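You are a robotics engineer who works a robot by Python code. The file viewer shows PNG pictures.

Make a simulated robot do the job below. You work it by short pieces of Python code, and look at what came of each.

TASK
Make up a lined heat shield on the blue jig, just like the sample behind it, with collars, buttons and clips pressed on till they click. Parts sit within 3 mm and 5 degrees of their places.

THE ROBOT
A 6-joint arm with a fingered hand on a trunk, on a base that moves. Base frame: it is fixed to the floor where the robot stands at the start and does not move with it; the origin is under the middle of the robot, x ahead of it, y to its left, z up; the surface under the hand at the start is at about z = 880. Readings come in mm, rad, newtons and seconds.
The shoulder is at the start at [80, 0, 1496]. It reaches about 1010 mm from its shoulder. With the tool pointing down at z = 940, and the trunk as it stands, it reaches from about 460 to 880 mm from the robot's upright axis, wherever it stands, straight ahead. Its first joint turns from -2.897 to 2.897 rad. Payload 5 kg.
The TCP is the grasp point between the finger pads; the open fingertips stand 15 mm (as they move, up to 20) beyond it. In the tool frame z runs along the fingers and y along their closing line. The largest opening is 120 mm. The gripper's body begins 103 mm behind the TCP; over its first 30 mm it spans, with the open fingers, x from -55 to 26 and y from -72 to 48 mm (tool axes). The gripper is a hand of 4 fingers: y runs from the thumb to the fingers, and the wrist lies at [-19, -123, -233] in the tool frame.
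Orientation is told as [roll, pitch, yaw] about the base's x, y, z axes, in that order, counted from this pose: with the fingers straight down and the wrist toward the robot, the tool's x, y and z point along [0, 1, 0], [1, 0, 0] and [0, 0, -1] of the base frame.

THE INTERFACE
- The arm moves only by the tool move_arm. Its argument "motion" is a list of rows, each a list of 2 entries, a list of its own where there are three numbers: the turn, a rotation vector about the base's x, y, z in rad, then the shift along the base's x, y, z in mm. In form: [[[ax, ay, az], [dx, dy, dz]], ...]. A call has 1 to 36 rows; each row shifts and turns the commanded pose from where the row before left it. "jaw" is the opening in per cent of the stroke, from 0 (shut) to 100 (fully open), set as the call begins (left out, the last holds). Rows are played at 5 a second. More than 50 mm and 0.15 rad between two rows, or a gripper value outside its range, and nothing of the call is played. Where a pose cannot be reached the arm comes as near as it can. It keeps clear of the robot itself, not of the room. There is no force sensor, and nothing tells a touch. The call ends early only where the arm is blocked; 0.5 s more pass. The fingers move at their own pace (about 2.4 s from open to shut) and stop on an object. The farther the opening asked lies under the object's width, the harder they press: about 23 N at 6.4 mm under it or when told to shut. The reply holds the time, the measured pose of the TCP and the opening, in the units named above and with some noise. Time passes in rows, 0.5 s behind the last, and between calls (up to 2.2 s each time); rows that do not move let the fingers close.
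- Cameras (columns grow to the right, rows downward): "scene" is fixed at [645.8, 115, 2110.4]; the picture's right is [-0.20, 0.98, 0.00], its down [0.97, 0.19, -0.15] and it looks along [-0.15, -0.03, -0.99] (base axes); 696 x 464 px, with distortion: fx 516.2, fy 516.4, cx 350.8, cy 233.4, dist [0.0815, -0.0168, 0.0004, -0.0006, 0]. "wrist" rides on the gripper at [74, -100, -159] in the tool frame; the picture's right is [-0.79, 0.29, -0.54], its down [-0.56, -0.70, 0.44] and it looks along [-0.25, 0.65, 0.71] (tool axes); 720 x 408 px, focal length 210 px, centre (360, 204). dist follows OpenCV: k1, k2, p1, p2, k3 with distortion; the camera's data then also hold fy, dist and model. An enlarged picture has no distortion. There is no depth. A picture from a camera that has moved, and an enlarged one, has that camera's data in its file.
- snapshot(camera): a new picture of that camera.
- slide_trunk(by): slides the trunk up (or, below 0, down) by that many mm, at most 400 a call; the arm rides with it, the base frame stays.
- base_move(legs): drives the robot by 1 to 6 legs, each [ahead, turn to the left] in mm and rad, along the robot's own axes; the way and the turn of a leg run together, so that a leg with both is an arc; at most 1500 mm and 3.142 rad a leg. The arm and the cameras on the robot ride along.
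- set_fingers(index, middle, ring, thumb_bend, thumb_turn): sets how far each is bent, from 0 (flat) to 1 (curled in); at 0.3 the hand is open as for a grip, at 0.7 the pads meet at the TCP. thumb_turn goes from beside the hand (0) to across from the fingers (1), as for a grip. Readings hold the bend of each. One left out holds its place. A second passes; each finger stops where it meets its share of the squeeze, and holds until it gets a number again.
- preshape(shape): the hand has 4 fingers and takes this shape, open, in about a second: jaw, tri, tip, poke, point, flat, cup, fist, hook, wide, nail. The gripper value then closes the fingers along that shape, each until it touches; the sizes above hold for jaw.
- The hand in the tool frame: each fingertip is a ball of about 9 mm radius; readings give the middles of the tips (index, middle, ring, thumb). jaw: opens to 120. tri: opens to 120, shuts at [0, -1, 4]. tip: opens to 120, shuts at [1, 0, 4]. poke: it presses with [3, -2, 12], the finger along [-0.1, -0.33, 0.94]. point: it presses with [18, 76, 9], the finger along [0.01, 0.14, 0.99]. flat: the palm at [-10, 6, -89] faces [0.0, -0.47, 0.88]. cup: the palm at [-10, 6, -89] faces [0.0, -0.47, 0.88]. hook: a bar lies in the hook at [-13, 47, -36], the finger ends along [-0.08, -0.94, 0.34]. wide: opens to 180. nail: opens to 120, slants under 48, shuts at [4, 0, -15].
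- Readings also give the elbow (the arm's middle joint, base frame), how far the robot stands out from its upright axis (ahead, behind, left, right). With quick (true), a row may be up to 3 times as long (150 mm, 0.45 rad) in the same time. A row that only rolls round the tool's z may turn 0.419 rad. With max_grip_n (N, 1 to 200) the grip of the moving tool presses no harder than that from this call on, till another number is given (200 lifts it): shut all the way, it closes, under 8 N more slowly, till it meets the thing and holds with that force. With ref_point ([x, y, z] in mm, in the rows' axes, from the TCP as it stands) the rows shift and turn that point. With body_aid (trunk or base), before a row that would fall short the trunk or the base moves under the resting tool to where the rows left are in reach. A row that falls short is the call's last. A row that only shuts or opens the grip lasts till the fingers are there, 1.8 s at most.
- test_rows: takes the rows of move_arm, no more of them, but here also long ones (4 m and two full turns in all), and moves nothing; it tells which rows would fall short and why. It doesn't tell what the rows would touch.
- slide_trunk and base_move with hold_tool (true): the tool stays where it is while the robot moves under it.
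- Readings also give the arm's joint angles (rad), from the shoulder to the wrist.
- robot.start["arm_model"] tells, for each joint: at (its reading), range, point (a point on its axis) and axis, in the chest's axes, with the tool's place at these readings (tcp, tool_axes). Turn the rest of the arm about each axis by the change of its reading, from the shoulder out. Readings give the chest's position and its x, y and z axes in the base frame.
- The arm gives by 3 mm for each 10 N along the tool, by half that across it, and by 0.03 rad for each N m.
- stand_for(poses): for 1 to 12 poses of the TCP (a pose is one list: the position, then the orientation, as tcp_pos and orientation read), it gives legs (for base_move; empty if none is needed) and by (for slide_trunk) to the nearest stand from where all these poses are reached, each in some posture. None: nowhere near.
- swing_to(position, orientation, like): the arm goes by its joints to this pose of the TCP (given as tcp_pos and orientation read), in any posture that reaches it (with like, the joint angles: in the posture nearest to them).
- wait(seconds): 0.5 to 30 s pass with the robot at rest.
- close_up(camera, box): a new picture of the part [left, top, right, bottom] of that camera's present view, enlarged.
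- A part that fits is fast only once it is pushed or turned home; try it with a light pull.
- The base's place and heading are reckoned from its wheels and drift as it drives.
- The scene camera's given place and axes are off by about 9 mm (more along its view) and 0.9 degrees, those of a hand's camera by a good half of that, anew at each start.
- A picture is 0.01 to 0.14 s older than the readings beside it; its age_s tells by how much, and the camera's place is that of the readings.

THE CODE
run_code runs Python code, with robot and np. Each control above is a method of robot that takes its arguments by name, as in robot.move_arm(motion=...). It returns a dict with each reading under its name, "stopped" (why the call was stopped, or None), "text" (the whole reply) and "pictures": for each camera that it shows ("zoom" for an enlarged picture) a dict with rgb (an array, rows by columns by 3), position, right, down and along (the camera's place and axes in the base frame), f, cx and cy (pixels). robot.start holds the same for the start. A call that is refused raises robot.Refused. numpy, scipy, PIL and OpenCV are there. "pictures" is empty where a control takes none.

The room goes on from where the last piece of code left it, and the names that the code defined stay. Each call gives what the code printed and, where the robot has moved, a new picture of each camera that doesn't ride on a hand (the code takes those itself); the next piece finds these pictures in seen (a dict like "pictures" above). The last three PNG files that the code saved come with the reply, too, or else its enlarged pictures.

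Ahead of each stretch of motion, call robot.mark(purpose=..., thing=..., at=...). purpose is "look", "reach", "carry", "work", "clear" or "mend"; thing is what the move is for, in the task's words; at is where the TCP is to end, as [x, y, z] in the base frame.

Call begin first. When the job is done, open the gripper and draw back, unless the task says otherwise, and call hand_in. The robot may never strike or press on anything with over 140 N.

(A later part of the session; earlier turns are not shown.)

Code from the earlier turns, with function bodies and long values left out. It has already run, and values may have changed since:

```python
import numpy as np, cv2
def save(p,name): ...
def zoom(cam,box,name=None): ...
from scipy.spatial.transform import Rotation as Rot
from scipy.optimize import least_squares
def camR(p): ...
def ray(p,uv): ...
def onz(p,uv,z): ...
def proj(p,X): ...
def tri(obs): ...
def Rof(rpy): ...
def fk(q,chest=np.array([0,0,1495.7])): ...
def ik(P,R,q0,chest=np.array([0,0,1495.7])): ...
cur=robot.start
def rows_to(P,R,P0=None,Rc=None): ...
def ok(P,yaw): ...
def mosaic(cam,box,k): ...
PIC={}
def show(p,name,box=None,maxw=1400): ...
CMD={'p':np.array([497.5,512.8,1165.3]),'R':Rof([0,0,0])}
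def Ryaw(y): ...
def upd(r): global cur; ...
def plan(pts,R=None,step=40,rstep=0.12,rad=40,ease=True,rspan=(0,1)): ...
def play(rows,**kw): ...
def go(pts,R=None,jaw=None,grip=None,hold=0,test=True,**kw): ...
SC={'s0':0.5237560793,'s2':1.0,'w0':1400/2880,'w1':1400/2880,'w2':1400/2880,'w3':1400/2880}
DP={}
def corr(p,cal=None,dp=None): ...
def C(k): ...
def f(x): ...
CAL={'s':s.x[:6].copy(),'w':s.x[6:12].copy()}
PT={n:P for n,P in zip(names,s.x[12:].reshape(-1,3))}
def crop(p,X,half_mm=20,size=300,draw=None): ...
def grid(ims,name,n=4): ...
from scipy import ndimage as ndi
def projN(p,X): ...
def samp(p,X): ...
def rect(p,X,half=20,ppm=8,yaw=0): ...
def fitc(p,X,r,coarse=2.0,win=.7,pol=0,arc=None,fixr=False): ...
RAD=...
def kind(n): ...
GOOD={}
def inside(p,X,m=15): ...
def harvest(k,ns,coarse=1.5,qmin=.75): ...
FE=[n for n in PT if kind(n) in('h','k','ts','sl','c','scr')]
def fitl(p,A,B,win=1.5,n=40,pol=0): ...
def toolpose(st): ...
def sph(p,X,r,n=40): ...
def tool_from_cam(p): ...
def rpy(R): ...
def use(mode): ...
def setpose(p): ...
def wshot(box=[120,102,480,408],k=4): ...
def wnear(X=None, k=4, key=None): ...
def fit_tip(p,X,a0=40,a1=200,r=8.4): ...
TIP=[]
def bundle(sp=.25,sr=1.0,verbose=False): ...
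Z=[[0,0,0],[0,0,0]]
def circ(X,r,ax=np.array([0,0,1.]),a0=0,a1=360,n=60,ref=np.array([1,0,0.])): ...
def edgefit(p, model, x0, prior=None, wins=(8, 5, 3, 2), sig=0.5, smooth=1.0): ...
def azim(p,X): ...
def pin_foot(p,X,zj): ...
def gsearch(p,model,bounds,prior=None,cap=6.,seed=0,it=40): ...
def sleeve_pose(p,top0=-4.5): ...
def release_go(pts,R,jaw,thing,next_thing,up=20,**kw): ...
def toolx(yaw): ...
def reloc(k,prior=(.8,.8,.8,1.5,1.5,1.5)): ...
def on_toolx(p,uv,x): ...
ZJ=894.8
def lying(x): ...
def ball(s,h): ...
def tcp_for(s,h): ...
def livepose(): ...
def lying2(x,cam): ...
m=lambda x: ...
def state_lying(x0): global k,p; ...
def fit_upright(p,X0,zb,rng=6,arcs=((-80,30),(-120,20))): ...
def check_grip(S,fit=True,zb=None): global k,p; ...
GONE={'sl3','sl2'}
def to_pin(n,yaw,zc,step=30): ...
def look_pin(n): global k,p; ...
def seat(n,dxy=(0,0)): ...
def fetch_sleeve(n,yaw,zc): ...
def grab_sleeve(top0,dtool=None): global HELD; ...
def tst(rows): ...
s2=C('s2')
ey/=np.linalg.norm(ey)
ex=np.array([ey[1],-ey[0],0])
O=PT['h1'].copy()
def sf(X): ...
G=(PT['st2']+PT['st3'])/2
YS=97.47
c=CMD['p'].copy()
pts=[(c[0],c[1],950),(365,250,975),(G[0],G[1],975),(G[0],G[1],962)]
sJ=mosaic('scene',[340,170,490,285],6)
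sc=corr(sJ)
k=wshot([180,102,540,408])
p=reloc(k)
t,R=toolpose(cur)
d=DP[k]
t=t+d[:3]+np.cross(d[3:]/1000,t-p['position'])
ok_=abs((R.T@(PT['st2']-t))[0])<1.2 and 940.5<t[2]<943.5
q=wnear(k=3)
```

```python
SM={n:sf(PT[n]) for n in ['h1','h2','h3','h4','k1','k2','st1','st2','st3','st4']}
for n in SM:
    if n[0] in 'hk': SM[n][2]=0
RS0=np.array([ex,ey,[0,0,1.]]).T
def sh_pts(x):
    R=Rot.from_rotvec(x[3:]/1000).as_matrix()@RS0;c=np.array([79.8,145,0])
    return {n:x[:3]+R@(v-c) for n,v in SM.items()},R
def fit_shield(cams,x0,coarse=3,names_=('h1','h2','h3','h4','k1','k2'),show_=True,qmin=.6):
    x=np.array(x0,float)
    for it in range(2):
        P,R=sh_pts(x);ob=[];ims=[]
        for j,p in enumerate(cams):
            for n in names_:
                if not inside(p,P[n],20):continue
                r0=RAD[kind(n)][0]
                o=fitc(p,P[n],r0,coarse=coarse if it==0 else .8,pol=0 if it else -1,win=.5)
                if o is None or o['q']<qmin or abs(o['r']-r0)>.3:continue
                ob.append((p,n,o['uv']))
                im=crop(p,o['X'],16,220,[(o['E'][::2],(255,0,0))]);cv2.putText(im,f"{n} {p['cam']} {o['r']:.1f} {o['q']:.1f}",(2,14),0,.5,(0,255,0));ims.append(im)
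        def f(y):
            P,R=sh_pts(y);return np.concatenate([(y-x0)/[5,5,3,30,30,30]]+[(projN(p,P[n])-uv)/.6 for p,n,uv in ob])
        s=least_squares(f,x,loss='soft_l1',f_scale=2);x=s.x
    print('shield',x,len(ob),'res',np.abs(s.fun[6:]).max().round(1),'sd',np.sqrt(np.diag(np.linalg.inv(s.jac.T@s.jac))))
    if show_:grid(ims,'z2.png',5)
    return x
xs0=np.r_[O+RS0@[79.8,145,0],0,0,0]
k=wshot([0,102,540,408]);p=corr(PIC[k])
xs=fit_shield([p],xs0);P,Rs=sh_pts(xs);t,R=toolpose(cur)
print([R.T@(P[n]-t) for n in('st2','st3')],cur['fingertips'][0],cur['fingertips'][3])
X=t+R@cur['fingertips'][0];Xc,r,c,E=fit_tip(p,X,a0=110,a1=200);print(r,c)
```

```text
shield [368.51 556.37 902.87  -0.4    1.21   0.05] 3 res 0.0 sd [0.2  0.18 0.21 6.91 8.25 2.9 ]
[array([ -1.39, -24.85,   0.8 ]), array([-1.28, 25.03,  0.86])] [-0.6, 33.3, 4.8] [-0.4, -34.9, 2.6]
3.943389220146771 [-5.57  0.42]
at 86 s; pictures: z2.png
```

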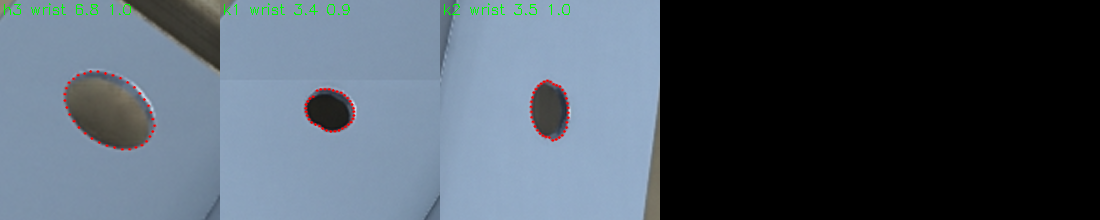

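```python
robot.mark(purpose='carry',thing='heat shield',at=[410.7,225.4,946.])
c=CMD['p'].copy()
go([c+[0,0,16]],step=5)
print(cur['fingertips'])
def see_shield(x0,box):
    global p,sc,k
    k=wshot([0,102,540,408]);p=corr(PIC[k])
    t,R=toolpose(cur)
    x=fit_shield([p],x0,coarse=4);P,Rs=sh_pts(x)
    print('in tool',[R.T@(P[n]-t) for n in('st2','st3')],'hole z',[round(P[n][2],1) for n in('h1','h2','h3','h4')])
    return x
xs1=see_shield(xs+[0,0,toolpose(cur)[0][2]-943.4,0,0,0],None)
q=wnear(k=3);grid([crop(q,toolpose(cur)[0],55,600)],'z1.png',1)
```

```text
t 87.1 tcp [367.4, 558.0, 956.2] ori [-0.001, 0.0, 1.698] err [ 0.22  0.98 -0.8 ] [ 0. -1. -3.] w 49.1 stop None
[[0.3, 34.3, 5.0], [-12.3, -2.5, -68.8], [-34.2, -5.7, -77.0], [-0.4, -34.9, 2.6]]
shield [370.38 558.74 915.44   0.07 -27.29  -7.87] 3 res 0.2 sd [0.22 0.18 0.21 7.16 8.82 2.99]
in tool [array([ -1.58, -24.43,   1.  ]), array([-1.87, 25.45,  1.17])] hole z [np.float64(913.8), np.float64(918.1), np.float64(913.0), np.float64(917.4)]
at 87 s; pictures: scene, z2.png, z1.png
```

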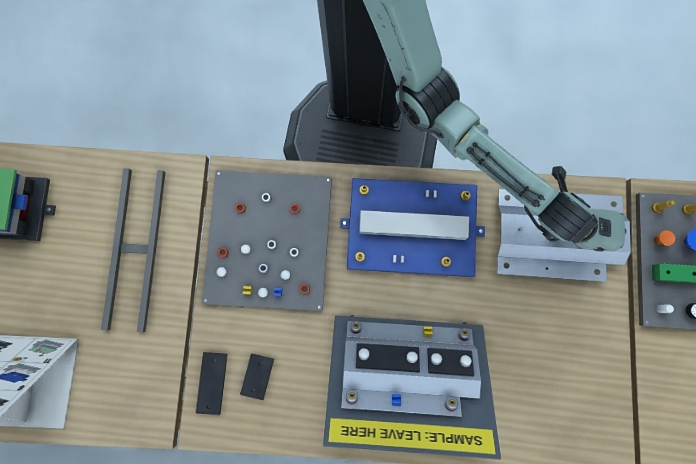

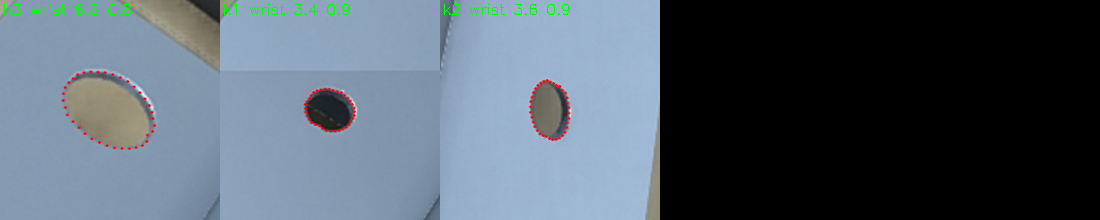

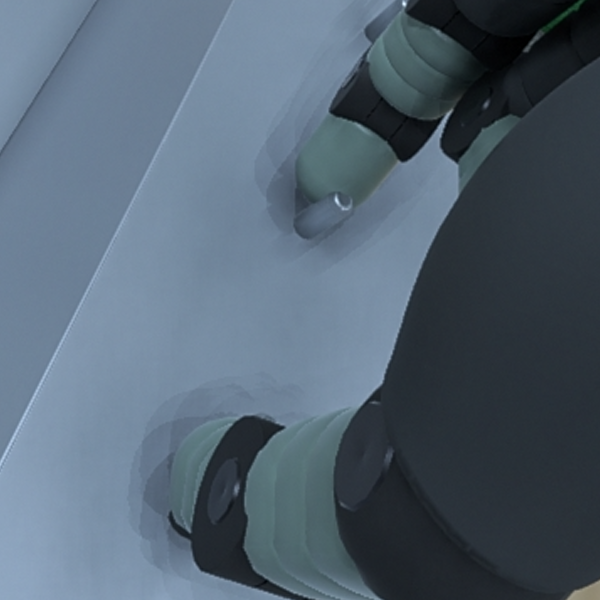

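```python
# target pose of the shield from the four sleeve tops
def f(x):
    P,_=sh_pts(np.r_[x[:2],0,0,0,x[2]]);return np.concatenate([(P[h]-PT['T'+n])[:2] for h,n in zip(['h1','h3','h2','h4'],'ABCD')])
s=least_squares(f,[410,225,0]);XT=np.r_[s.x[:2],ZJ+9.5+1.5,0,0,s.x[2]];print(XT,s.fun)
def shield_cmd(x,zc):
    # TCP pose that takes the shield from x to the target, its holes at height zc
    t,R=toolpose(cur);dR=Rot.from_rotvec(XT[3:]/1000).as_matrix()@Rot.from_rotvec(x[3:]/1000).as_matrix().T
    tn=np.r_[XT[:2],zc]+dR@(t-x[:3]);return CMD['p']+(tn-t),dR@CMD['R']
P,R=shield_cmd(xs1,937);print(P,rpy(R));c=CMD['p'].copy()
go([(c[0],c[1],990),(P[0],P[1],990),P],R,rad=20,step=24)
print(cur['fingertips'])
xs2=see_shield(np.r_[XT[:2],937,XT[3:]],None)
sS=mosaic('scene',[340,170,490,285],6);sc=corr(sS);show(sS,'z1.png')
```

```text
[410.58 225.53 905.8    0.     0.    -0.07] [-0.03 -0.13  0.03 -0.23 -0.28  0.23  0.28  0.14]
[408.5  223.79 978.63] [ 0.03 -0.    1.71]
t 91.1 tcp [406.9, 223.2, 977.6] ori [0.025, -0.004, 1.713] err [-1.6  -0.59 -1.03] [ 1. -2.  4.] w 48.4 stop None
[[0.3, 34.3, 5.0], [-10.8, -3.4, -69.6], [-33.8, -5.0, -77.8], [-1.0, -35.3, 3.3]]
shield [410.56 224.59 936.6    6.22 -16.63  27.68] 3 res 0.1 sd [0.22 0.18 0.21 7.38 8.8  3.  ]
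in tool [array([ -3.29, -24.24,   1.23]), array([-2.55, 25.64,  1.25])] hole z [np.float64(934.7), np.float64(937.4), np.float64(935.6), np.float64(938.2)]
at 91 s; pictures: scene, z2.png, z1.png
```

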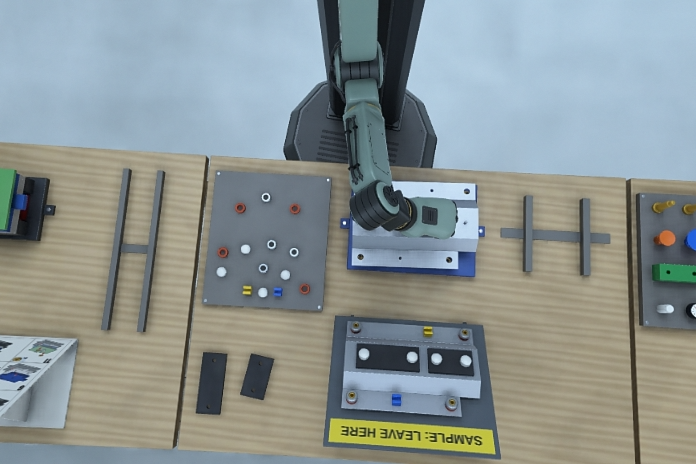

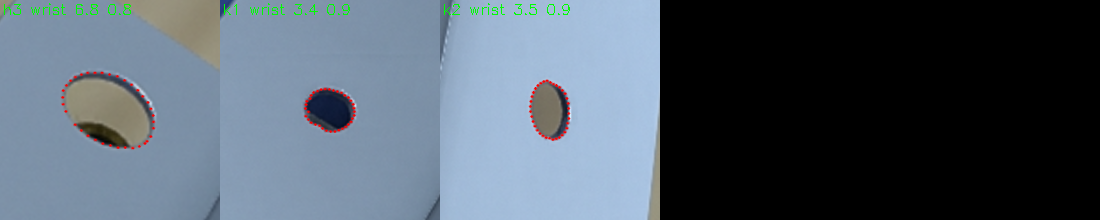

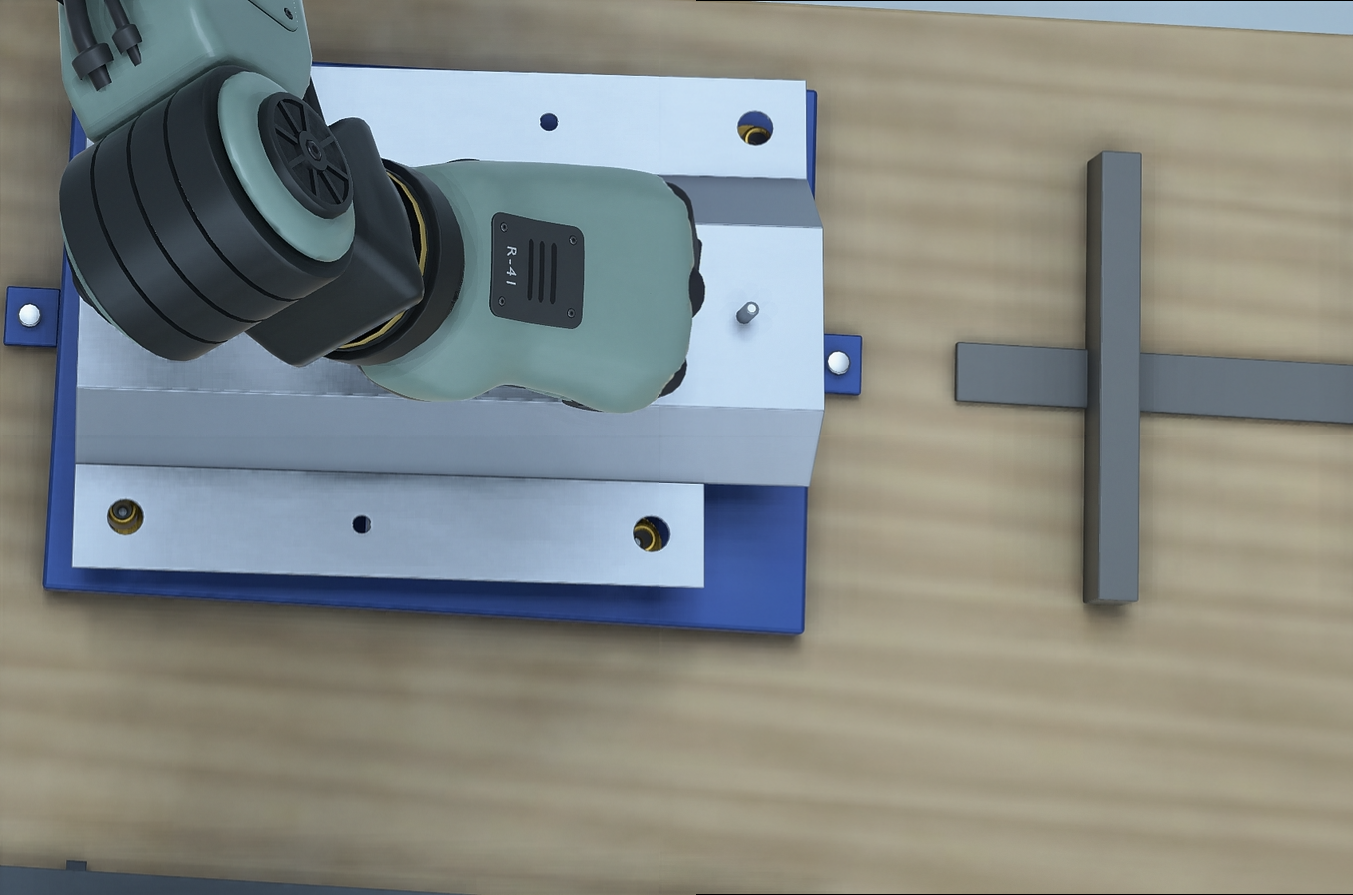

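```python
def fit_shield2(x0,coarse=3):
    global p,sc,k
    k=wshot([0,102,540,408]);p=corr(PIC[k]);sc=corr(mosaic('scene',[345,178,490,282],6))
    x=np.r_[x0,np.zeros(6)];lite={a:b for a,b in PIC[k].items() if a not in('rgb','state')}
    for it in range(2):
        P,R=sh_pts(x[:6]);ob=[];ims=[]
        for cam in (corr(PIC[k],dp=x[6:]),sc):
            for n in ('h1','h2','h3','h4','k1','k2','st4'):
                if not inside(cam,P[n],20) or (n=='st4' and cam['cam']=='wrist'):continue
                r0,pol=(1.6,1) if n=='st4' else (RAD[kind(n)][0]+.05,-1)
                o=fitc(cam,P[n],r0,coarse=coarse if it==0 else .8,pol=pol,win=.5)
                if o is None or o['q']<.6 or abs(o['r']-r0)>.3:continue
                ob.append((cam['cam'],n,o['uv']))
                im=crop(cam,o['X'],14,200,[(o['E'][::2],(255,0,0))]);cv2.putText(im,f"{n} {cam['cam']} {o['r']:.1f} {o['q']:.1f}",(2,14),0,.5,(0,255,0));ims.append(im)
        def f(y):
            P,R=sh_pts(y[:6]);w=corr(lite,dp=y[6:])
            return np.concatenate([(y[:6]-x0)/[5,5,3,30,30,30],y[6:]/[.7,.7,.7,1.5,1.5,1.5]]+[(projN(w if c=='wrist' else sc,P[n])-uv)/(.6 if c=='wrist' else .4) for c,n,uv in ob])
        s=least_squares(f,x,loss='soft_l1',f_scale=2);x=s.x
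    print('shield',x,len(ob),'res',np.abs(s.fun[12:]).max().round(1),'sd',np.sqrt(np.diag(np.linalg.inv(s.jac.T@s.jac)))[:6])
    P,R=sh_pts(x[:6])
    for h,n in zip(['h1','h3','h2','h4'],'ABCD'):print(n,P[h]-PT['T'+n])
    grid(ims,'z2.png',5);return x[:6]
xs2=fit_shield2(xs2)
```

```text
shield [411.46 224.41 936.67   8.61 -18.28  27.4    0.73  -0.17   0.05   0.01  -0.58  -0.38] 9 res 1.0 sd [0.12 0.08 0.51 3.1  2.59 0.62]
A [ 5.13 -2.84 10.57]
B [-1.34 -3.89 11.99]
C [ 4.22  1.85 13.66]
D [-0.66  0.97 14.84]
at 91 s; pictures: z2.png
```

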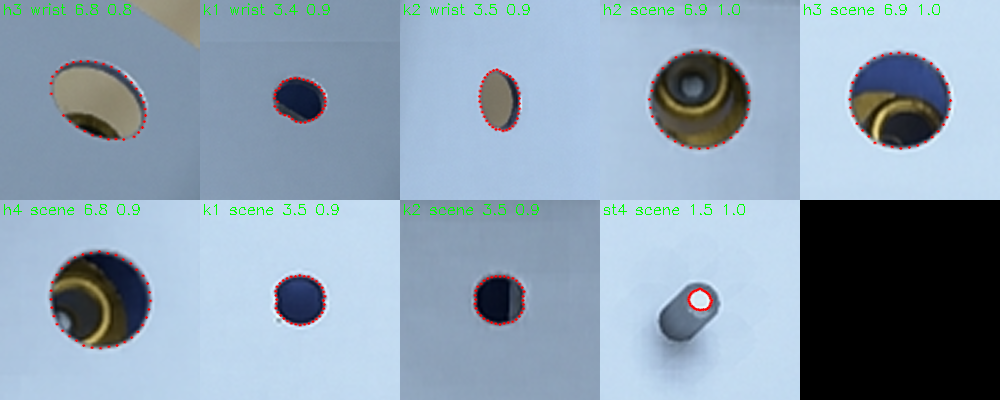

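```python
P,R=shield_cmd(xs2,929.5);print(P,rpy(R))
rv=Rot.from_matrix(R@CMD['R'].T).as_rotvec();d=P-CMD['p']
play([[(rv*w).tolist(),(d*w).tolist()] for w in (.2,.3,.3,.2)]+[Z])
xs3=fit_shield2(np.r_[XT[:2],929.5,XT[3:]])
```

```text
[408.35 225.37 971.54] [0.05 0.   1.68]
t 92.2 tcp [407.8, 225.0, 971.9] ori [0.043, 0.003, 1.683] err [-0.55 -0.37  0.36] [ 0. -3.  2.] w 48.4 stop None
shield [411.16 224.86 930.2   -4.4    2.38 -12.05   0.6   -0.77  -0.63  -0.74  -0.18  -1.07] 9 res 0.8 sd [0.12 0.09 0.54 3.15 2.65 0.63]
A [-1.29 -0.06  7.32]
B [1.61 0.19 6.35]
C [-1.3  -1.6   6.86]
D [ 1.63 -1.39  6.05]
at 92 s; pictures: scene, z2.png
```

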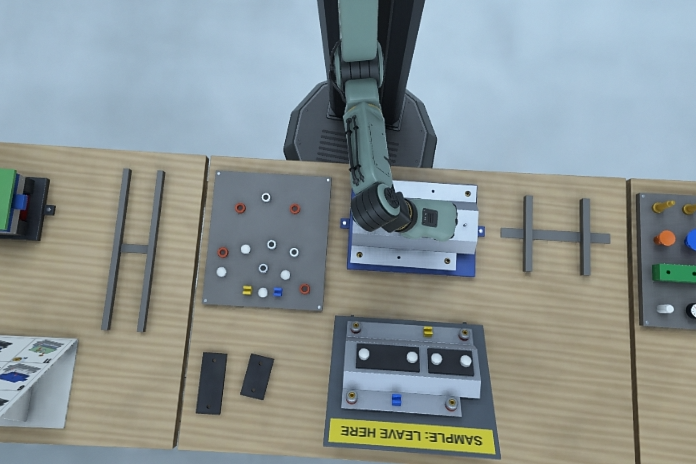

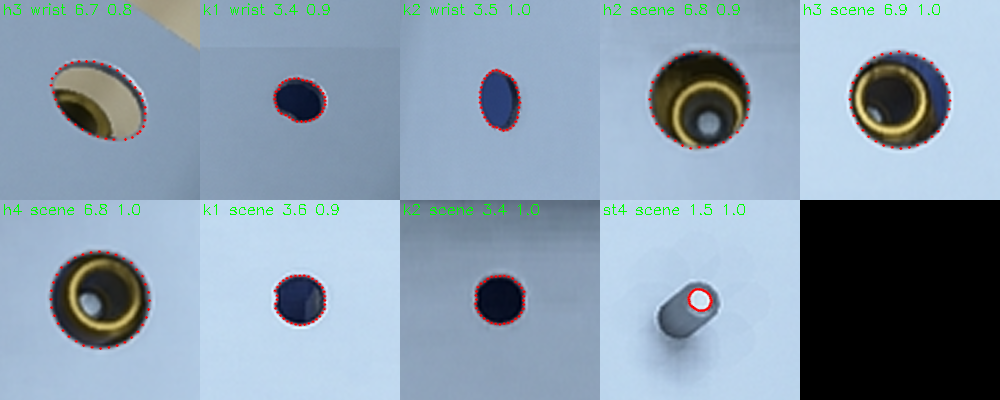

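```python
rv=np.array([.002,0,.009]);d=np.array([-.3,.6,-3.6])
play([[(rv*w).tolist(),(d*w).tolist()] for w in (.3,.4,.3)]+[Z])
xs4=fit_shield2(np.r_[XT[:2],926.5,XT[3:]])
```

```text
t 93.1 tcp [408.6, 225.2, 967.4] ori [0.05, 0.001, 1.688] err [ 0.55 -0.77 -0.54] [-1.  4. -2.] w 48.4 stop None
shield [410.87 226.34 926.34  -1.58   3.93  -3.38  -0.2    0.13  -0.13   0.1   -0.08   1.27] 9 res 0.5 sd [0.12 0.08 0.51 3.15 2.68 0.63]
A [-0.25  0.88  3.12]
B [0.59 0.89 2.87]
C [-0.43  0.72  2.47]
D [0.78 0.72 2.25]
at 93 s; pictures: scene, z2.png
```

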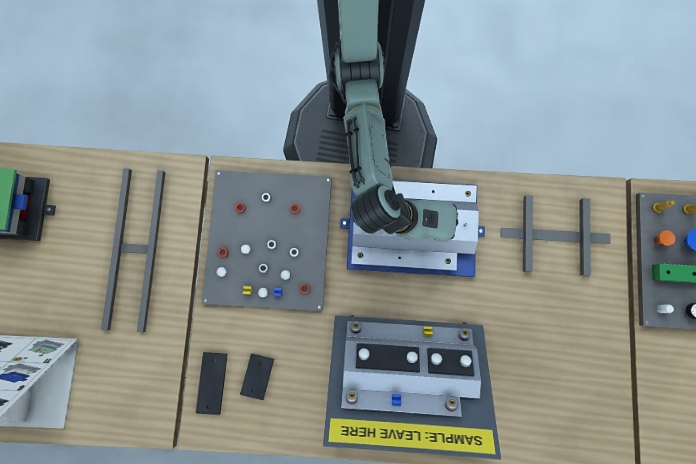

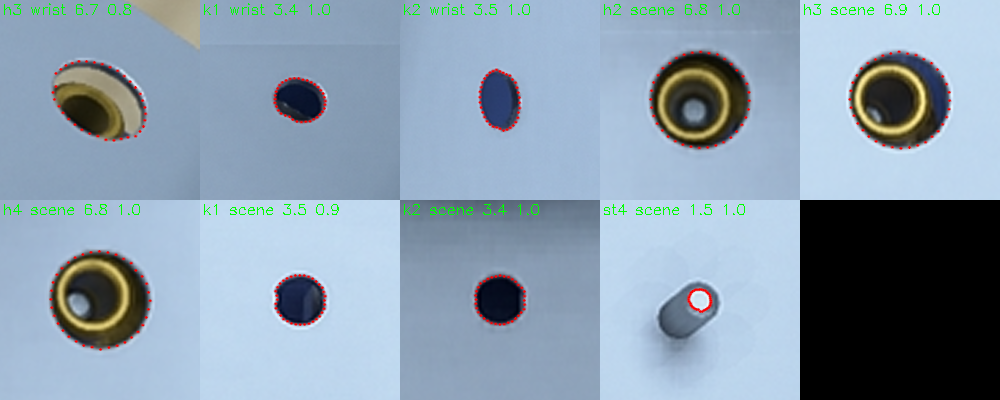

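```python
play([[[0,0,.001],[-.1,-.7,-1]],[[0,0,0],[0,0,-2]],[[0,0,0],[0,0,-2.5]],[[0,0,0],[0,0,-2.5]]])
xs5=fit_shield2(np.r_[XT[:2],918.3,XT[3:]])
```

```text
t 94.2 tcp [407.6, 224.9, 957.9] ori [0.053, 0.002, 1.689] err [-0.35 -0.37 -2.04] [-2.  7. -2.] w 48.4 stop None
shield [410.38 225.06 917.98  -1.96   7.04  -3.31   0.14  -0.69   0.92   0.13  -0.2   -0.23] 9 res 0.7 sd [0.13 0.09 0.57 3.2  2.73 0.64]
A [-0.72 -0.41 -5.  ]
B [ 0.1  -0.4  -5.25]
C [-0.91 -0.56 -6.15]
D [ 0.28 -0.56 -6.36]
at 94 s; pictures: scene, z2.png
```

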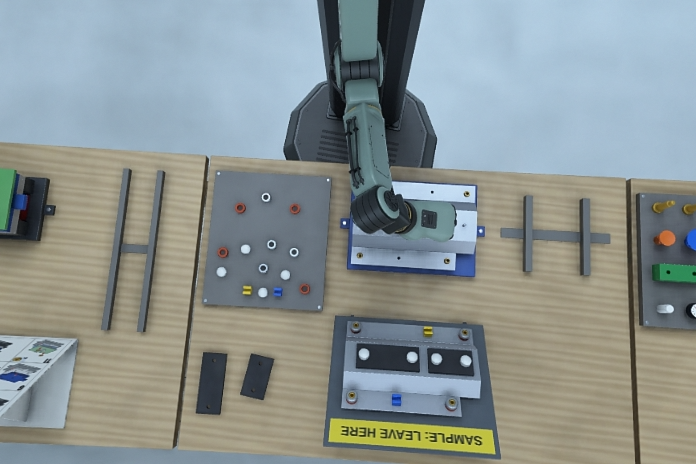

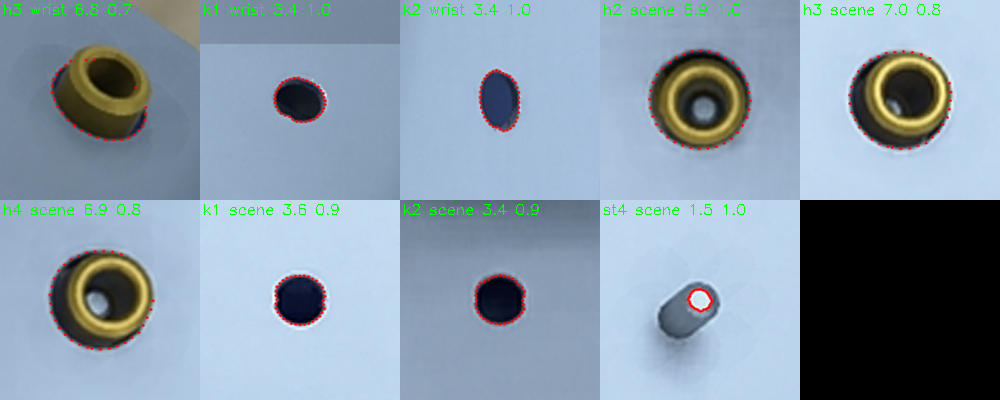

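```python
play([[[0,0,0],[.1,.1,-z]] for z in (3,4,3.5,2,1)])
xs6=fit_shield2(np.r_[XT[:2],905.8,XT[3:]])
```

```text
t 95.4 tcp [407.4, 224.1, 946.3] ori [0.05, 0.0, 1.689] err [-1.05 -1.67 -0.14] [ 0.  4. -2.] w 48.4 stop None
shield [410.73 225.28 905.97   2.95  -0.99  -3.78   0.49   0.15   0.15   0.23  -0.62   0.03] 9 res 0.8 sd [0.12 0.08 0.51 3.15 2.69 0.65]
A [ -0.45  -0.15 -18.24]
B [  0.48  -0.14 -17.57]
C [ -0.63  -0.38 -18.02]
D [  0.66  -0.37 -17.46]
at 95 s; pictures: scene, z2.png
```

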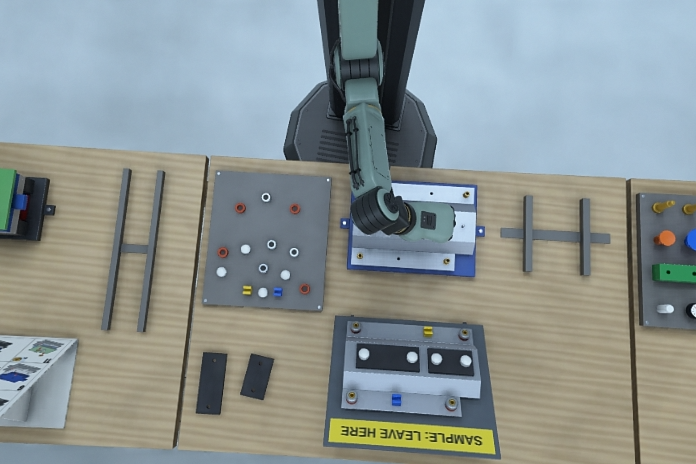

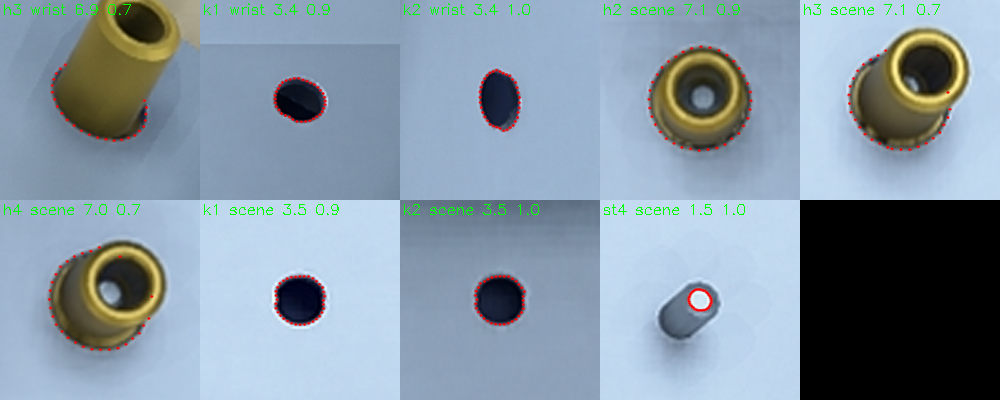

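```python
GONE|={'h1','h2','h3','h4','k1','k2'}
def bundle2(sp=.6,sr=1.3):
    ns=sorted({n for n,k in GOOD if sum(1 for a,b in GOOD if a==n)>=2})
    cnt={}
    for n,k in GOOD:
        if n in ns: cnt[k]=cnt.get(k,0)+1
    ks=sorted(k for k in cnt if PIC[k]['cam']=='wrist')
    grp={}
    for n in ns:
        g=kind(n);g={'k':'h'}.get(g,g)
        if g in('h','ts','sl','c','scr'): grp.setdefault(g,[]).append(ns.index(n))
    ob={k:[(ns.index(n),uv) for (n,kk),uv in GOOD.items() if kk==k and n in ns] for k in cnt}
    ob={k:(np.array([a for a,b in v]),np.array([b for a,b in v])) for k,v in ob.items()}
    lite={k:{a:b for a,b in PIC[k].items() if a not in('rgb','state')} for k in PIC}
    def f(x):
        cal={'s':x[:6],'w':x[6:12]};dp=x[12:12+6*len(ks)].reshape(-1,6);X=x[12+6*len(ks):].reshape(-1,3)
        res=[x[:6]/[9,9,15,12,12,12],x[6:12]/[3,3,3,6,6,6],[(x[8]-1.4)/.5],(dp/[sp,sp,sp,sr,sr,sr]).ravel()]
        for g,i in grp.items(): res.append((X[i,2]-X[i,2].mean())/(.3 if g=='h' else .1))
        for k,(i,uv) in ob.items():
            c=corr(lite[k],cal,dp[ks.index(k)] if k in ks else None)
            res.append(((projN(c,X[i])-uv)/(.35 if k[0]=='s' else .4*c['f']/841)).ravel())
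        for k,P,uv in TIP: res.append((projN(corr(lite[k],cal),P)-uv)/2.)
        return np.concatenate(res)
    x0=np.r_[CAL['s'],CAL['w'],np.concatenate([DP.get(k,np.zeros(6)) for k in ks]),np.concatenate([PT[n] for n in ns])]
    s=least_squares(f,x0,loss='soft_l1',f_scale=1.5,x_scale='jac',max_nfev=25)
    sd=np.sqrt(np.diag(np.linalg.inv(s.jac.T@s.jac)))
    CAL['s']=s.x[:6].copy();CAL['w']=s.x[6:12].copy()
    for i,k in enumerate(ks):DP[k]=s.x[12+6*i:18+6*i].copy()
    for n,P in zip(ns,s.x[12+6*len(ks):].reshape(-1,3)):
        print(n,P,P-PT[n]);PT[n]=P.copy()
    for (n,k),uv in GOOD.items():
        if n not in ns:
            g=kind(n);PT[n]=onz(C(k),uv,np.mean([PT[ns[i]][2] for i in grp[g]]) if g in grp else PT[n][2])
    print('cost',s.cost,len(s.fun)-len(x0));print(CAL,sd[:12]);return ks
OLD={n:PT[n].copy() for n in PT};oldS=C('s0');oldCAL={a:b.copy() for a,b in CAL.items()}
ks=bundle2()
for k in ks:
    g=PIC[k]['given'];Rg=np.array([g['right'],g['down'],g['along']]).T
    print(k,DP[k],g['position']-PIC[k]['position'],Rot.from_matrix(Rg@camR(PIC[k])).as_rotvec()*1000)
```

```text
c1 [ 410.18 -155.35  902.26] [-1.24 -0.75  0.75]
c2 [ 518.49 -118.16  902.32] [-0.99 -0.76  0.8 ]
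c3 [526.66 -62.27 902.3 ] [-0.84 -0.65  0.79]
c4 [ 576.81 -125.26  902.28] [-0.81 -0.86  0.8 ]
h1 [306.27 403.21 903.18] [-0.68  0.51  0.74]
h2 [465.02 423.81 903.16] [-0.39  0.36  0.84]
h3 [275.41 641.01 903.11] [-0.41  0.88  0.74]
h4 [439.18 622.05 903.12] [-0.17  0.67  0.84]
k1 [285.75 561.74 903.22] [-0.49  0.76  0.76]
k2 [453.37 513.1  903.17] [-0.27  0.52  0.8 ]
scrL [434.34  39.79 888.86] [-0.93 -0.26  0.66]
scrR [392.63 361.07 888.86] [-0.62  0.37  0.67]
sl2 [476.06 -71.93 922.57] [-1.   -0.6   0.78]
sl3 [459.14 -32.16 922.57] [-0.98 -0.5   0.78]
tsFL [ 674.62 -241.84  893.82] [-0.77 -1.27  0.6 ]
tsFR [640.45  20.17 893.82] [-0.54 -0.63  0.62]
tsNR [338.91 -19.14 893.85] [-1.23 -0.32  0.62]
cost 31.35814140426141 159
{'s': array([ -2.76,  -5.26,   6.18,   0.81, -11.51,   9.59]), 'w': array([ 0.83,  1.22,  1.58, -1.96, -8.56,  7.34])} [1.87 2.2  0.95 1.77 1.48 0.77 0.33 0.35 0.42 0.92 0.91 0.81]
w0 [ 0.19  0.11 -0.08  0.3  -0.37  0.12] [-0.36  1.3   0.5 ] [-0.  0. -0.]
w1 [ 0.08 -0.56  0.22  0.6   0.34  0.68] [ 0.79 -1.15  1.71] [ 2.46 -0.26  0.71]
w10 [-0.42 -0.36 -0.04 -0.28  0.35  0.67] [ 0.08 -0.98  0.01] [-0.84 -0.47  0.94]
w11 [ 0.27 -0.92  0.56 -0.56 -0.14  0.61] [ 1.72 -2.41  1.  ] [ 0.16  1.68 -0.07]
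w12 [ 0.24 -0.14 -0.03 -0.13 -0.22 -0.05] [ 1.59 -1.98 -0.85] [-0.    0.62 -1.83]
w13 [-0.83  0.17  0.05  0.17  0.6   0.15] [ 0.03 -1.62  0.9 ] [ 0.48  1.38 -1.37]
w14 [-0.09 -0.04  0.46 -0.11 -0.5  -0.09] [1.59 0.04 3.38] [-2.89  1.42  3.14]
w15 [ 1.28  0.44 -0.3   0.4  -0.07  0.99] [2.48 0.24 0.35] [-0.46  1.6   1.53]
w16 [-0.23 -0.83 -0.03 -1.07  1.16  0.49] [ 1.07 -1.46  1.55] [-1.33  2.59  1.81]
w17 [-0.43  0.53  0.25 -0.18  0.2  -0.02] [0.16 0.06 0.23] [-1.13  1.65  0.81]
w18 [-0.04 -0.07 -0.08 -0.13  0.07 -0.  ] [ 1.8  -0.13 -1.65] [-1.32  0.52  3.94]
w19 [ 0.6   0.19 -0.09  0.1  -0.26 -0.5 ] [ 0.81 -0.54 -1.02] [-0.14  0.37  1.  ]
w2 [-0.18  0.04 -0.05 -0.05 -0.03  0.88] [-0.24 -1.08  0.93] [-3.21 -0.39  0.38]
w20 [-0.21 -0.12 -0.58 -0.19  0.43 -1.62] [ 0.41 -0.28 -0.8 ] [-2.1  -0.03 -4.64]
w21 [-0.02 -0.02  0.42  0.32  0.14 -0.42] [ 0.87 -1.23  1.48] [-0.5   2.    0.11]
w22 [-0.52  0.84 -0.34  0.52  0.88 -0.04] [-0.03 -0.23  0.98] [-0.52  0.33 -1.6 ]
w3 [-0.21  0.06 -0.12 -0.3  -0.28  1.44] [ 0.83 -0.27 -0.15] [-1.73 -0.99  1.6 ]
w4 [-0.37 -0.84  0.26 -0.53  0.11 -1.05] [-0.13 -0.46  0.95] [-0.82  0.52 -0.47]
w5 [ 0.88  0.02  0.27  0.03 -0.94 -1.29] [ 2.25 -0.37  0.43] [ 0.06 -0.08 -1.08]
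w6 [-0.37  0.68  0.48  0.51 -0.29 -1.03] [-0.05  0.09  1.7 ] [-0.62 -0.21 -0.99]
w7 [-0.14  0.22  0.15  0.23  0.48 -0.18] [-0.25  0.79  0.3 ] [-0.81  0.57 -1.86]
w8 [ 0.69 -0.19 -1.27 -0.25 -1.24  0.  ] [ 0.89 -1.18 -0.8 ] [ 0.35 -0.98  0.67]
w9 [ 0.55  0.55 -0.63  0.53 -0.63  0.19] [ 1.28 -0.58 -0.55] [-1.64 -0.08 -1.26]
at 95 s; pictures: none, as the robot has not moved
```

```python
s0=C('s0')
def remap(X): return onz(s0,proj(oldS,X),X[2]+.75)
for n in PT:
    if np.allclose(PT[n],OLD[n]): PT[n]=remap(OLD[n])
ZJ=895.55;ZT=893.7
Ps,Rs=sh_pts(xs6)
for n in Ps: PT['J'+n]=remap(Ps[n])
ZS=ZJ+9.5+1.5
s=SC['s0']
for n,uv,z in [('r1',(188,180),ZT+8),('r2',(357,182),ZT+8),('r3',(134,318),ZT+8),('r4',(388,433),ZT+8),('b1',(204,309),ZT+10),('b2',(129,379),ZT+10),('b3',(328,389),ZT+10),('b4',(258,444),ZT+10),('ky',(210,436),ZT+18),('kb',(305,442),ZT+18)]:
    PT[n]=onz(s0,np.array(uv)/s,z);print(n,PT[n])
ims=[]
for n,ks_ in [('r2',['s0','w3','w4','w7']),('c2',['s0','w4','w17','w19']),('b1',['s0','w17','w19']),('b2',['w19']),('ky',['s0','w19','w3','w4']),('kb',['s0','w3','w19','w4'])]:
    for k in ks_:
        im=crop(C(k),PT[n]-[0,0,5],20,330);cv2.putText(im,n+' '+k,(2,14),0,.5,(0,255,0));ims.append(im)
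grid(ims,'z1.png',4)
```

```text
r1 [ 446.54 -209.66  901.7 ]
r2 [423.92 -82.44 901.7 ]
r3 [ 557.63 -226.19  901.7 ]
r4 [605.9  -20.54 901.7 ]
b1 [ 541.2  -175.28  903.7 ]
b2 [ 603.22 -218.88  903.7 ]
b3 [582.43 -70.95 903.7 ]
b4 [ 632.16 -113.54  903.7 ]
ky [ 633.19 -148.19  911.7 ]
kb [624.22 -78.26 911.7 ]
at 95 s; pictures: z1.png
```

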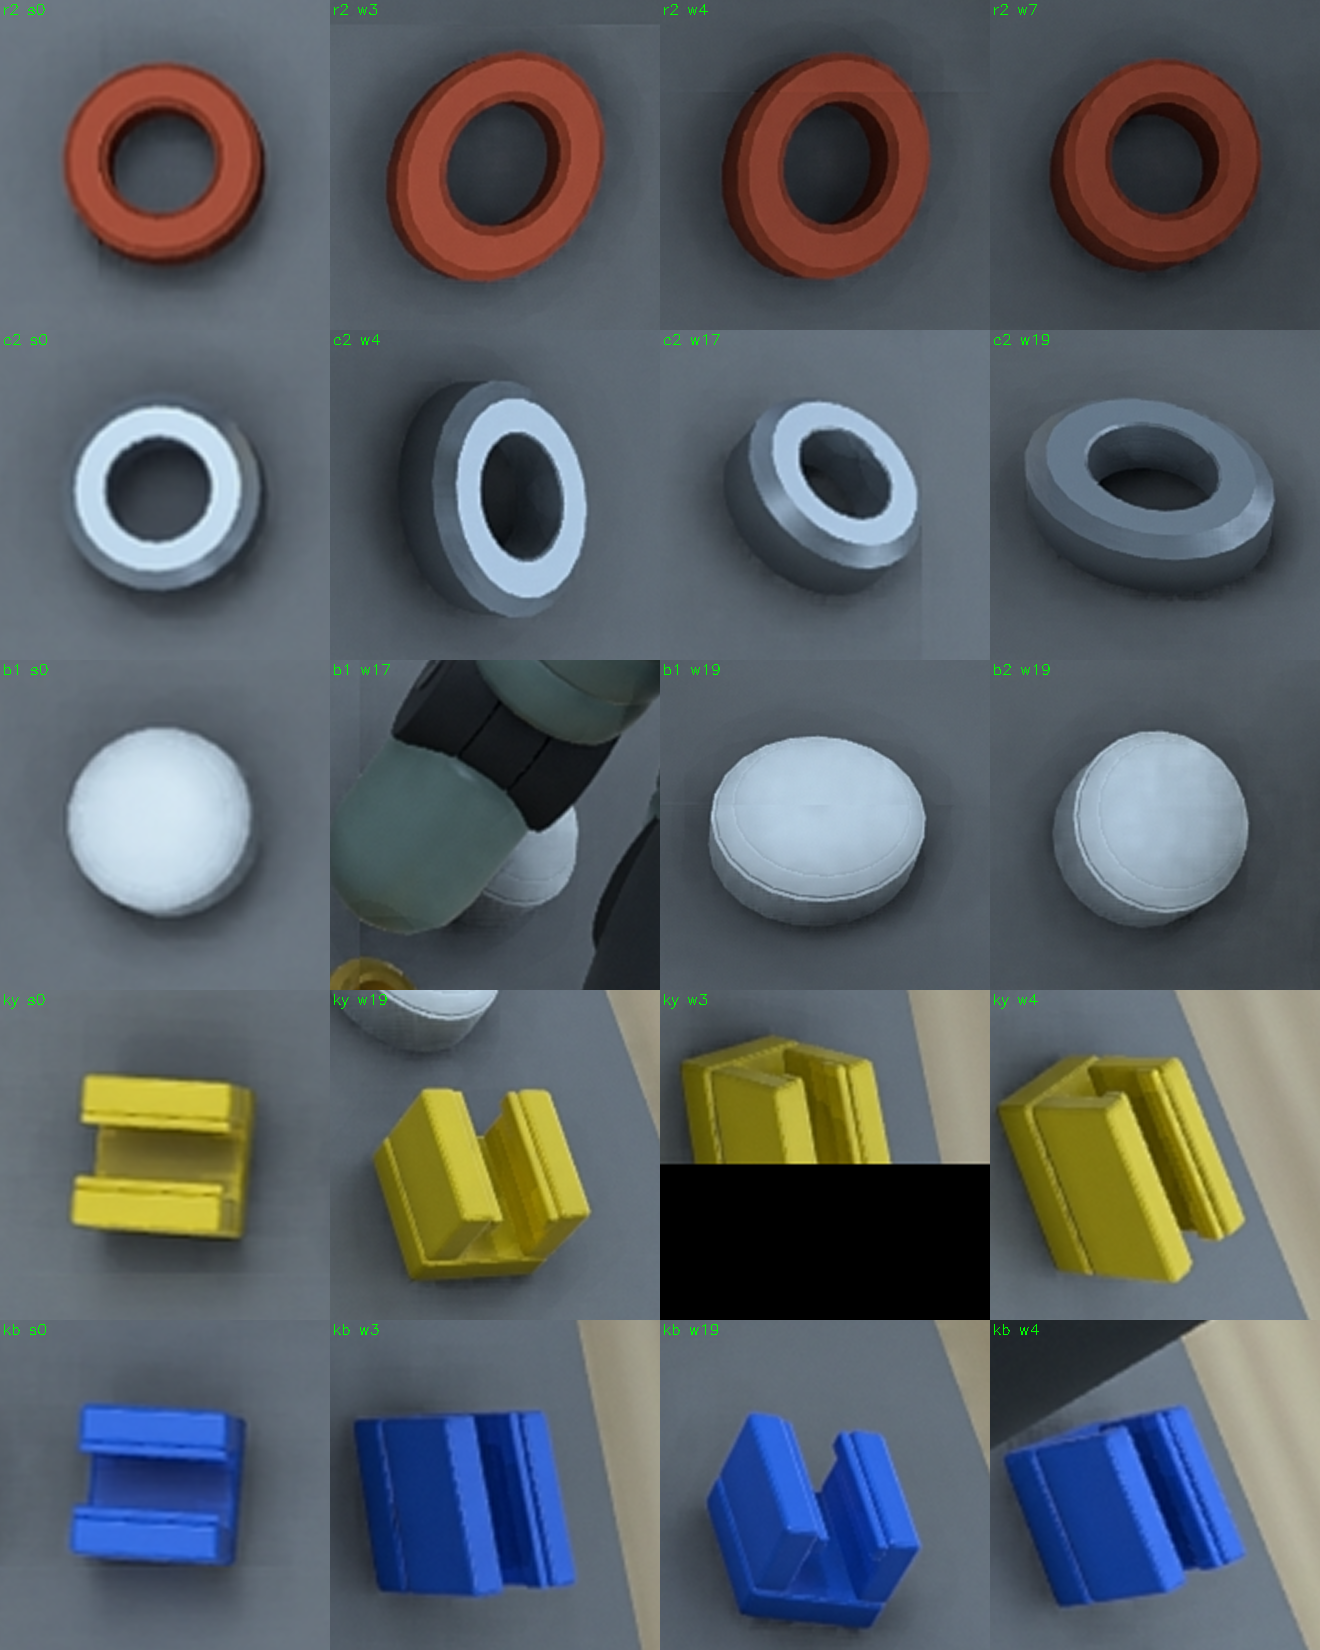

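```python
def edge_pts(p,curves3,win,smooth=1.0):
    sc=p['f']/841 if p['cam']=='wrist' else .7
    curves=[projN(p,c) for c in curves3];U=np.vstack(curves)
    T=np.vstack([np.gradient(c,axis=0) for c in curves]);T/=np.linalg.norm(T,axis=1)[:,None]+1e-9;N=np.c_[-T[:,1],T[:,0]]
    t=np.arange(-win*sc-3,win*sc+3.01,.25);G=(U[:,None]+N[:,None]*t[None,:,None]-.5).astype(np.float32)
    v=sum(cv2.remap(p['rgb'],G[...,0]+np.float32(o)*T[:,:1].astype(np.float32),G[...,1]+np.float32(o)*T[:,1:].astype(np.float32),cv2.INTER_CUBIC).astype(float) for o in(-1,0,1))/3
    g=np.linalg.norm(ndi.gaussian_filter1d(v,4*smooth,axis=1,order=1,mode='nearest'),axis=-1)[:,12:-12]*4;t=t[12:-12]
    k=(g*np.exp(-.5*(t/(win*sc*1.2))**2)).argmax(1);ok=(k>0)&(k<len(t)-1)&(g.max(1)>1.0)
    return U+N*t[k][:,None],N,ok,sc
def mvfit(cams,model,x0,prior=None,wins=(4,3,2,1.5),sig=.5):
    x=np.array(x0,float)
    for win in wins:
        D=[edge_pts(p,model(x,p),win) for p in cams];nE=sum(len(d[0]) for d in D)
        def f(x):
            r=[((np.vstack([projN(p,c) for c in model(x,p)])-E)*N).sum(1)*ok/(sig*sc) for p,(E,N,ok,sc) in zip(cams,D)]
            return np.concatenate(r+([prior(x)] if prior else []))
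        def loss(z):
            rho=np.array([np.log1p(z),1/(1+z),-1/(1+z)**2]);rho[0,nE:]=z[nE:];rho[1,nE:]=1;rho[2,nE:]=0;return rho
        s=least_squares(f,x,loss=loss,x_scale='jac');x=s.x
    return x,float(np.mean((np.abs(s.fun[:nE])<2)&np.concatenate([d[2] for d in D])))
def lathe(spec):
    def m(x,p):
        X=np.array([x[0],x[1],ZT]);a=azim(p,X)
        return [circ(X+[0,0,x[3+2*i]],x[2+2*i],a0=a+a0,a1=a+a1,n=40) for i,(a0,a1) in enumerate(spec)]
    return m
ims=[]
for n,ks_,spec,x0 in [('r2',['s0','w3','w4','w7'],[(-70,70),(0,360),(-80,80),(0,360),(-80,80)],[12,.5,11,7.5,12,6.5,7.3,7.5,6.5,6.7]),
                      ('c2',['s0','w4','w17','w19'],[(-70,70),(0,360),(-90,90),(0,360)],[12,0,10,8.6,12,6.6,6.45,8.6]),
                      ('b1',['s0','w19'],[(-70,70),(-90,90)],[11,0,11,8])]:
    cams=[C(k) for k in ks_];m=lathe(spec);x0=np.r_[PT[n][:2],x0]
    x,q=mvfit(cams,m,x0,prior=lambda x:(x-x0)/2);print(n,x,q)
    ims+=[crop(p,PT[n]-[0,0,5],17,330,[(np.vstack(m(x,p))[::2],(0,255,0))]) for p in cams]
grid(ims,'z1.png',4)
```

```text
r2 [424.07 -82.34  11.91   0.53  10.98   7.72  11.97   6.59   7.54   7.64   6.51   6.54] 0.9775
c2 [ 518.44 -118.15   11.99   -0.06    9.98    8.78   11.94    6.71    6.38    8.65] 0.9640625
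b1 [ 540.72 -175.56   10.93    0.27   11.05    7.74] 0.9125
at 95 s; pictures: z1.png
```

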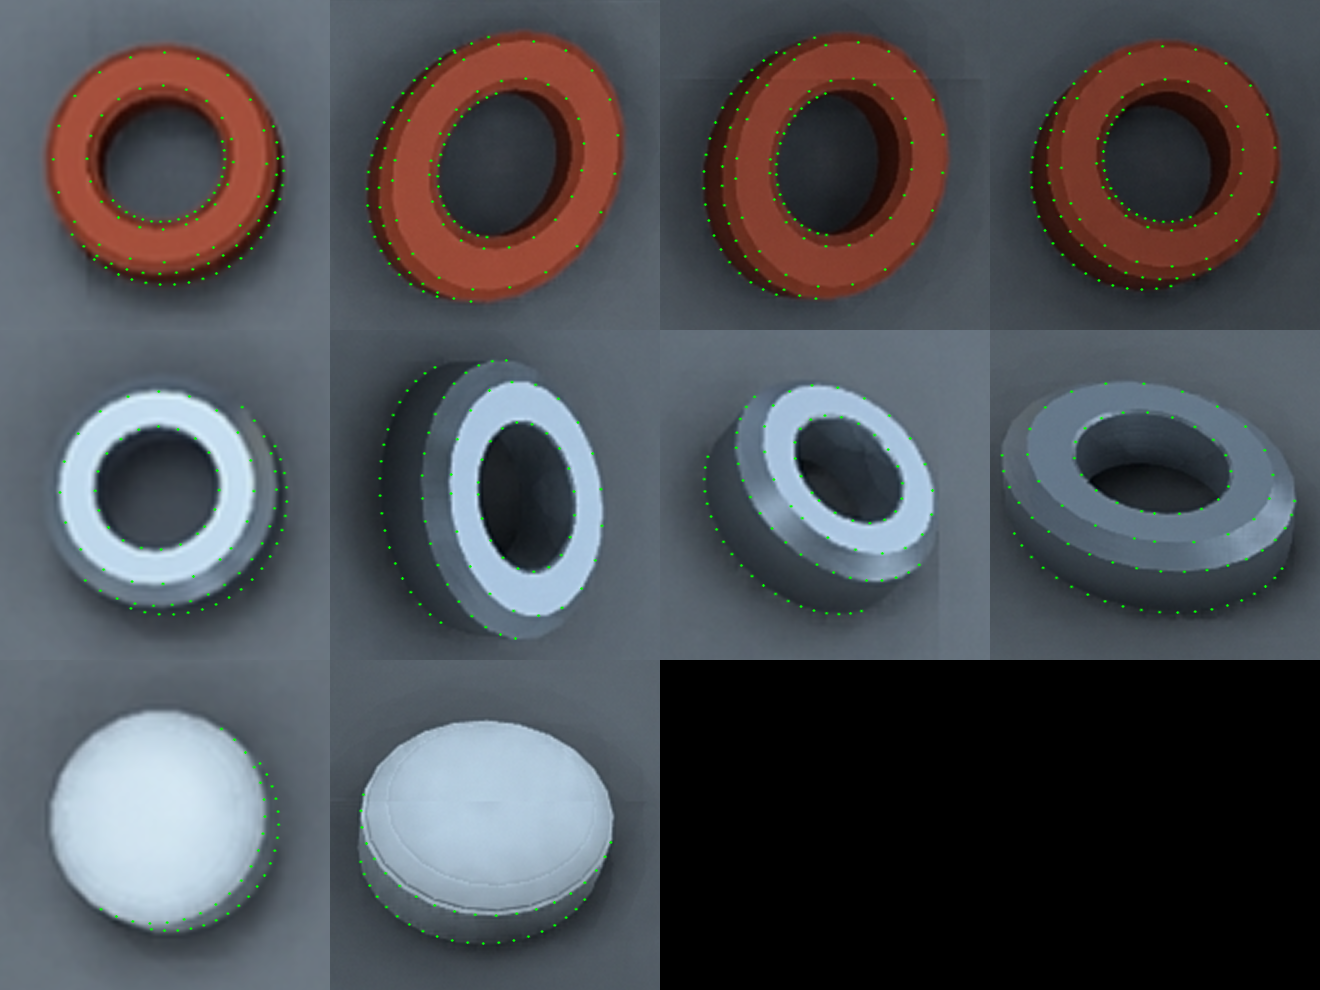

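```python
def fit_round_scene(n,kd):
    spec={'r':[(10.98,7.72,0,360),(7.54,7.64,0,360)],'c':[(9.98,8.75,0,360),(6.38,8.68,0,360)],'b':[(11.05,7.9,0,360),(10.93,.27,-70,70)]}[kd]
    m=lambda x,p:[circ([x[0],x[1],ZT+z],r,a0=azim(p,PT[n])+a0,a1=azim(p,PT[n])+a1,n=40) for r,z,a0,a1 in spec]
    x,s_=gsearch(s0,lambda x:m(x,s0),[(PT[n][0]-2,PT[n][0]+2),(PT[n][1]-2,PT[n][1]+2)],it=12) if False else (PT[n][:2],0)
    x,q=mvfit([s0],m,x,wins=(3,2,1.5));print(n,x,q,x-PT[n][:2]);PT[n][:2]=x
for n in ['r1','r2','r3','r4','c1','c2','c3','c4','b1','b2','b3','b4']: fit_round_scene(n,n[0])
c=CMD['p'].copy()
robot.mark(purpose='clear',thing='heat shield',at=[c[0],c[1],980.])
r=upd(robot.preshape(shape='nail'));print(r['fingertips'])
P=PT['r2']
robot.mark(purpose='reach',thing='red ring',at=[P[0],P[1],896.])
go([(c[0],c[1],978),(P[0],P[1],965),(P[0],P[1],930)],Ryaw(60),rad=25,step=45,rspan=(.08,.7),jaw=None)
print(cur['fingertips'])
```

```text
r1 [ 446.64 -210.29] 1.0 [ 0.11 -0.63]
r2 [424.03 -82.39] 1.0 [0.12 0.05]
r3 [ 558.08 -226.54] 1.0 [ 0.45 -0.35]
r4 [605.64 -20.55] 1.0 [-0.25 -0.01]
c1 [ 410.18 -155.3 ] 1.0 [0.   0.04]
c2 [ 518.46 -118.17] 1.0 [-0.03 -0.  ]
c3 [526.62 -62.25] 1.0 [-0.04  0.02]
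c4 [ 576.79 -125.23] 1.0 [-0.02  0.04]
b1 [ 540.77 -175.5 ] 0.825 [-0.43 -0.22]
b2 [ 603.28 -218.9 ] 0.875 [ 0.06 -0.02]
b3 [582.52 -71.05] 0.8125 [ 0.09 -0.1 ]
b4 [ 632.04 -113.72] 0.75 [-0.12 -0.17]
t 96.3 tcp [408.6, 225.1, 945.2] ori [0.051, 0.004, 1.69] err [ 0.15 -0.67 -1.24] [-4.  5. -1.] w 110.9 stop None
[[1.4, 62.7, 4.7], [-12.3, -3.6, -56.9], [-33.7, -7.1, -67.0], [1.3, -65.6, 3.0]]
t 99.3 tcp [424.1, -83.5, 930.5] ori [0.003, -0.002, 1.05] err [ 0.07 -1.11  0.5 ] [3. 2. 3.] w 115.6 stop None
[[-0.4, 67.2, 3.6], [-12.2, -3.7, -55.9], [-33.2, -8.3, -64.6], [0.9, -69.9, 1.9]]
at 99 s; pictures: scene
```

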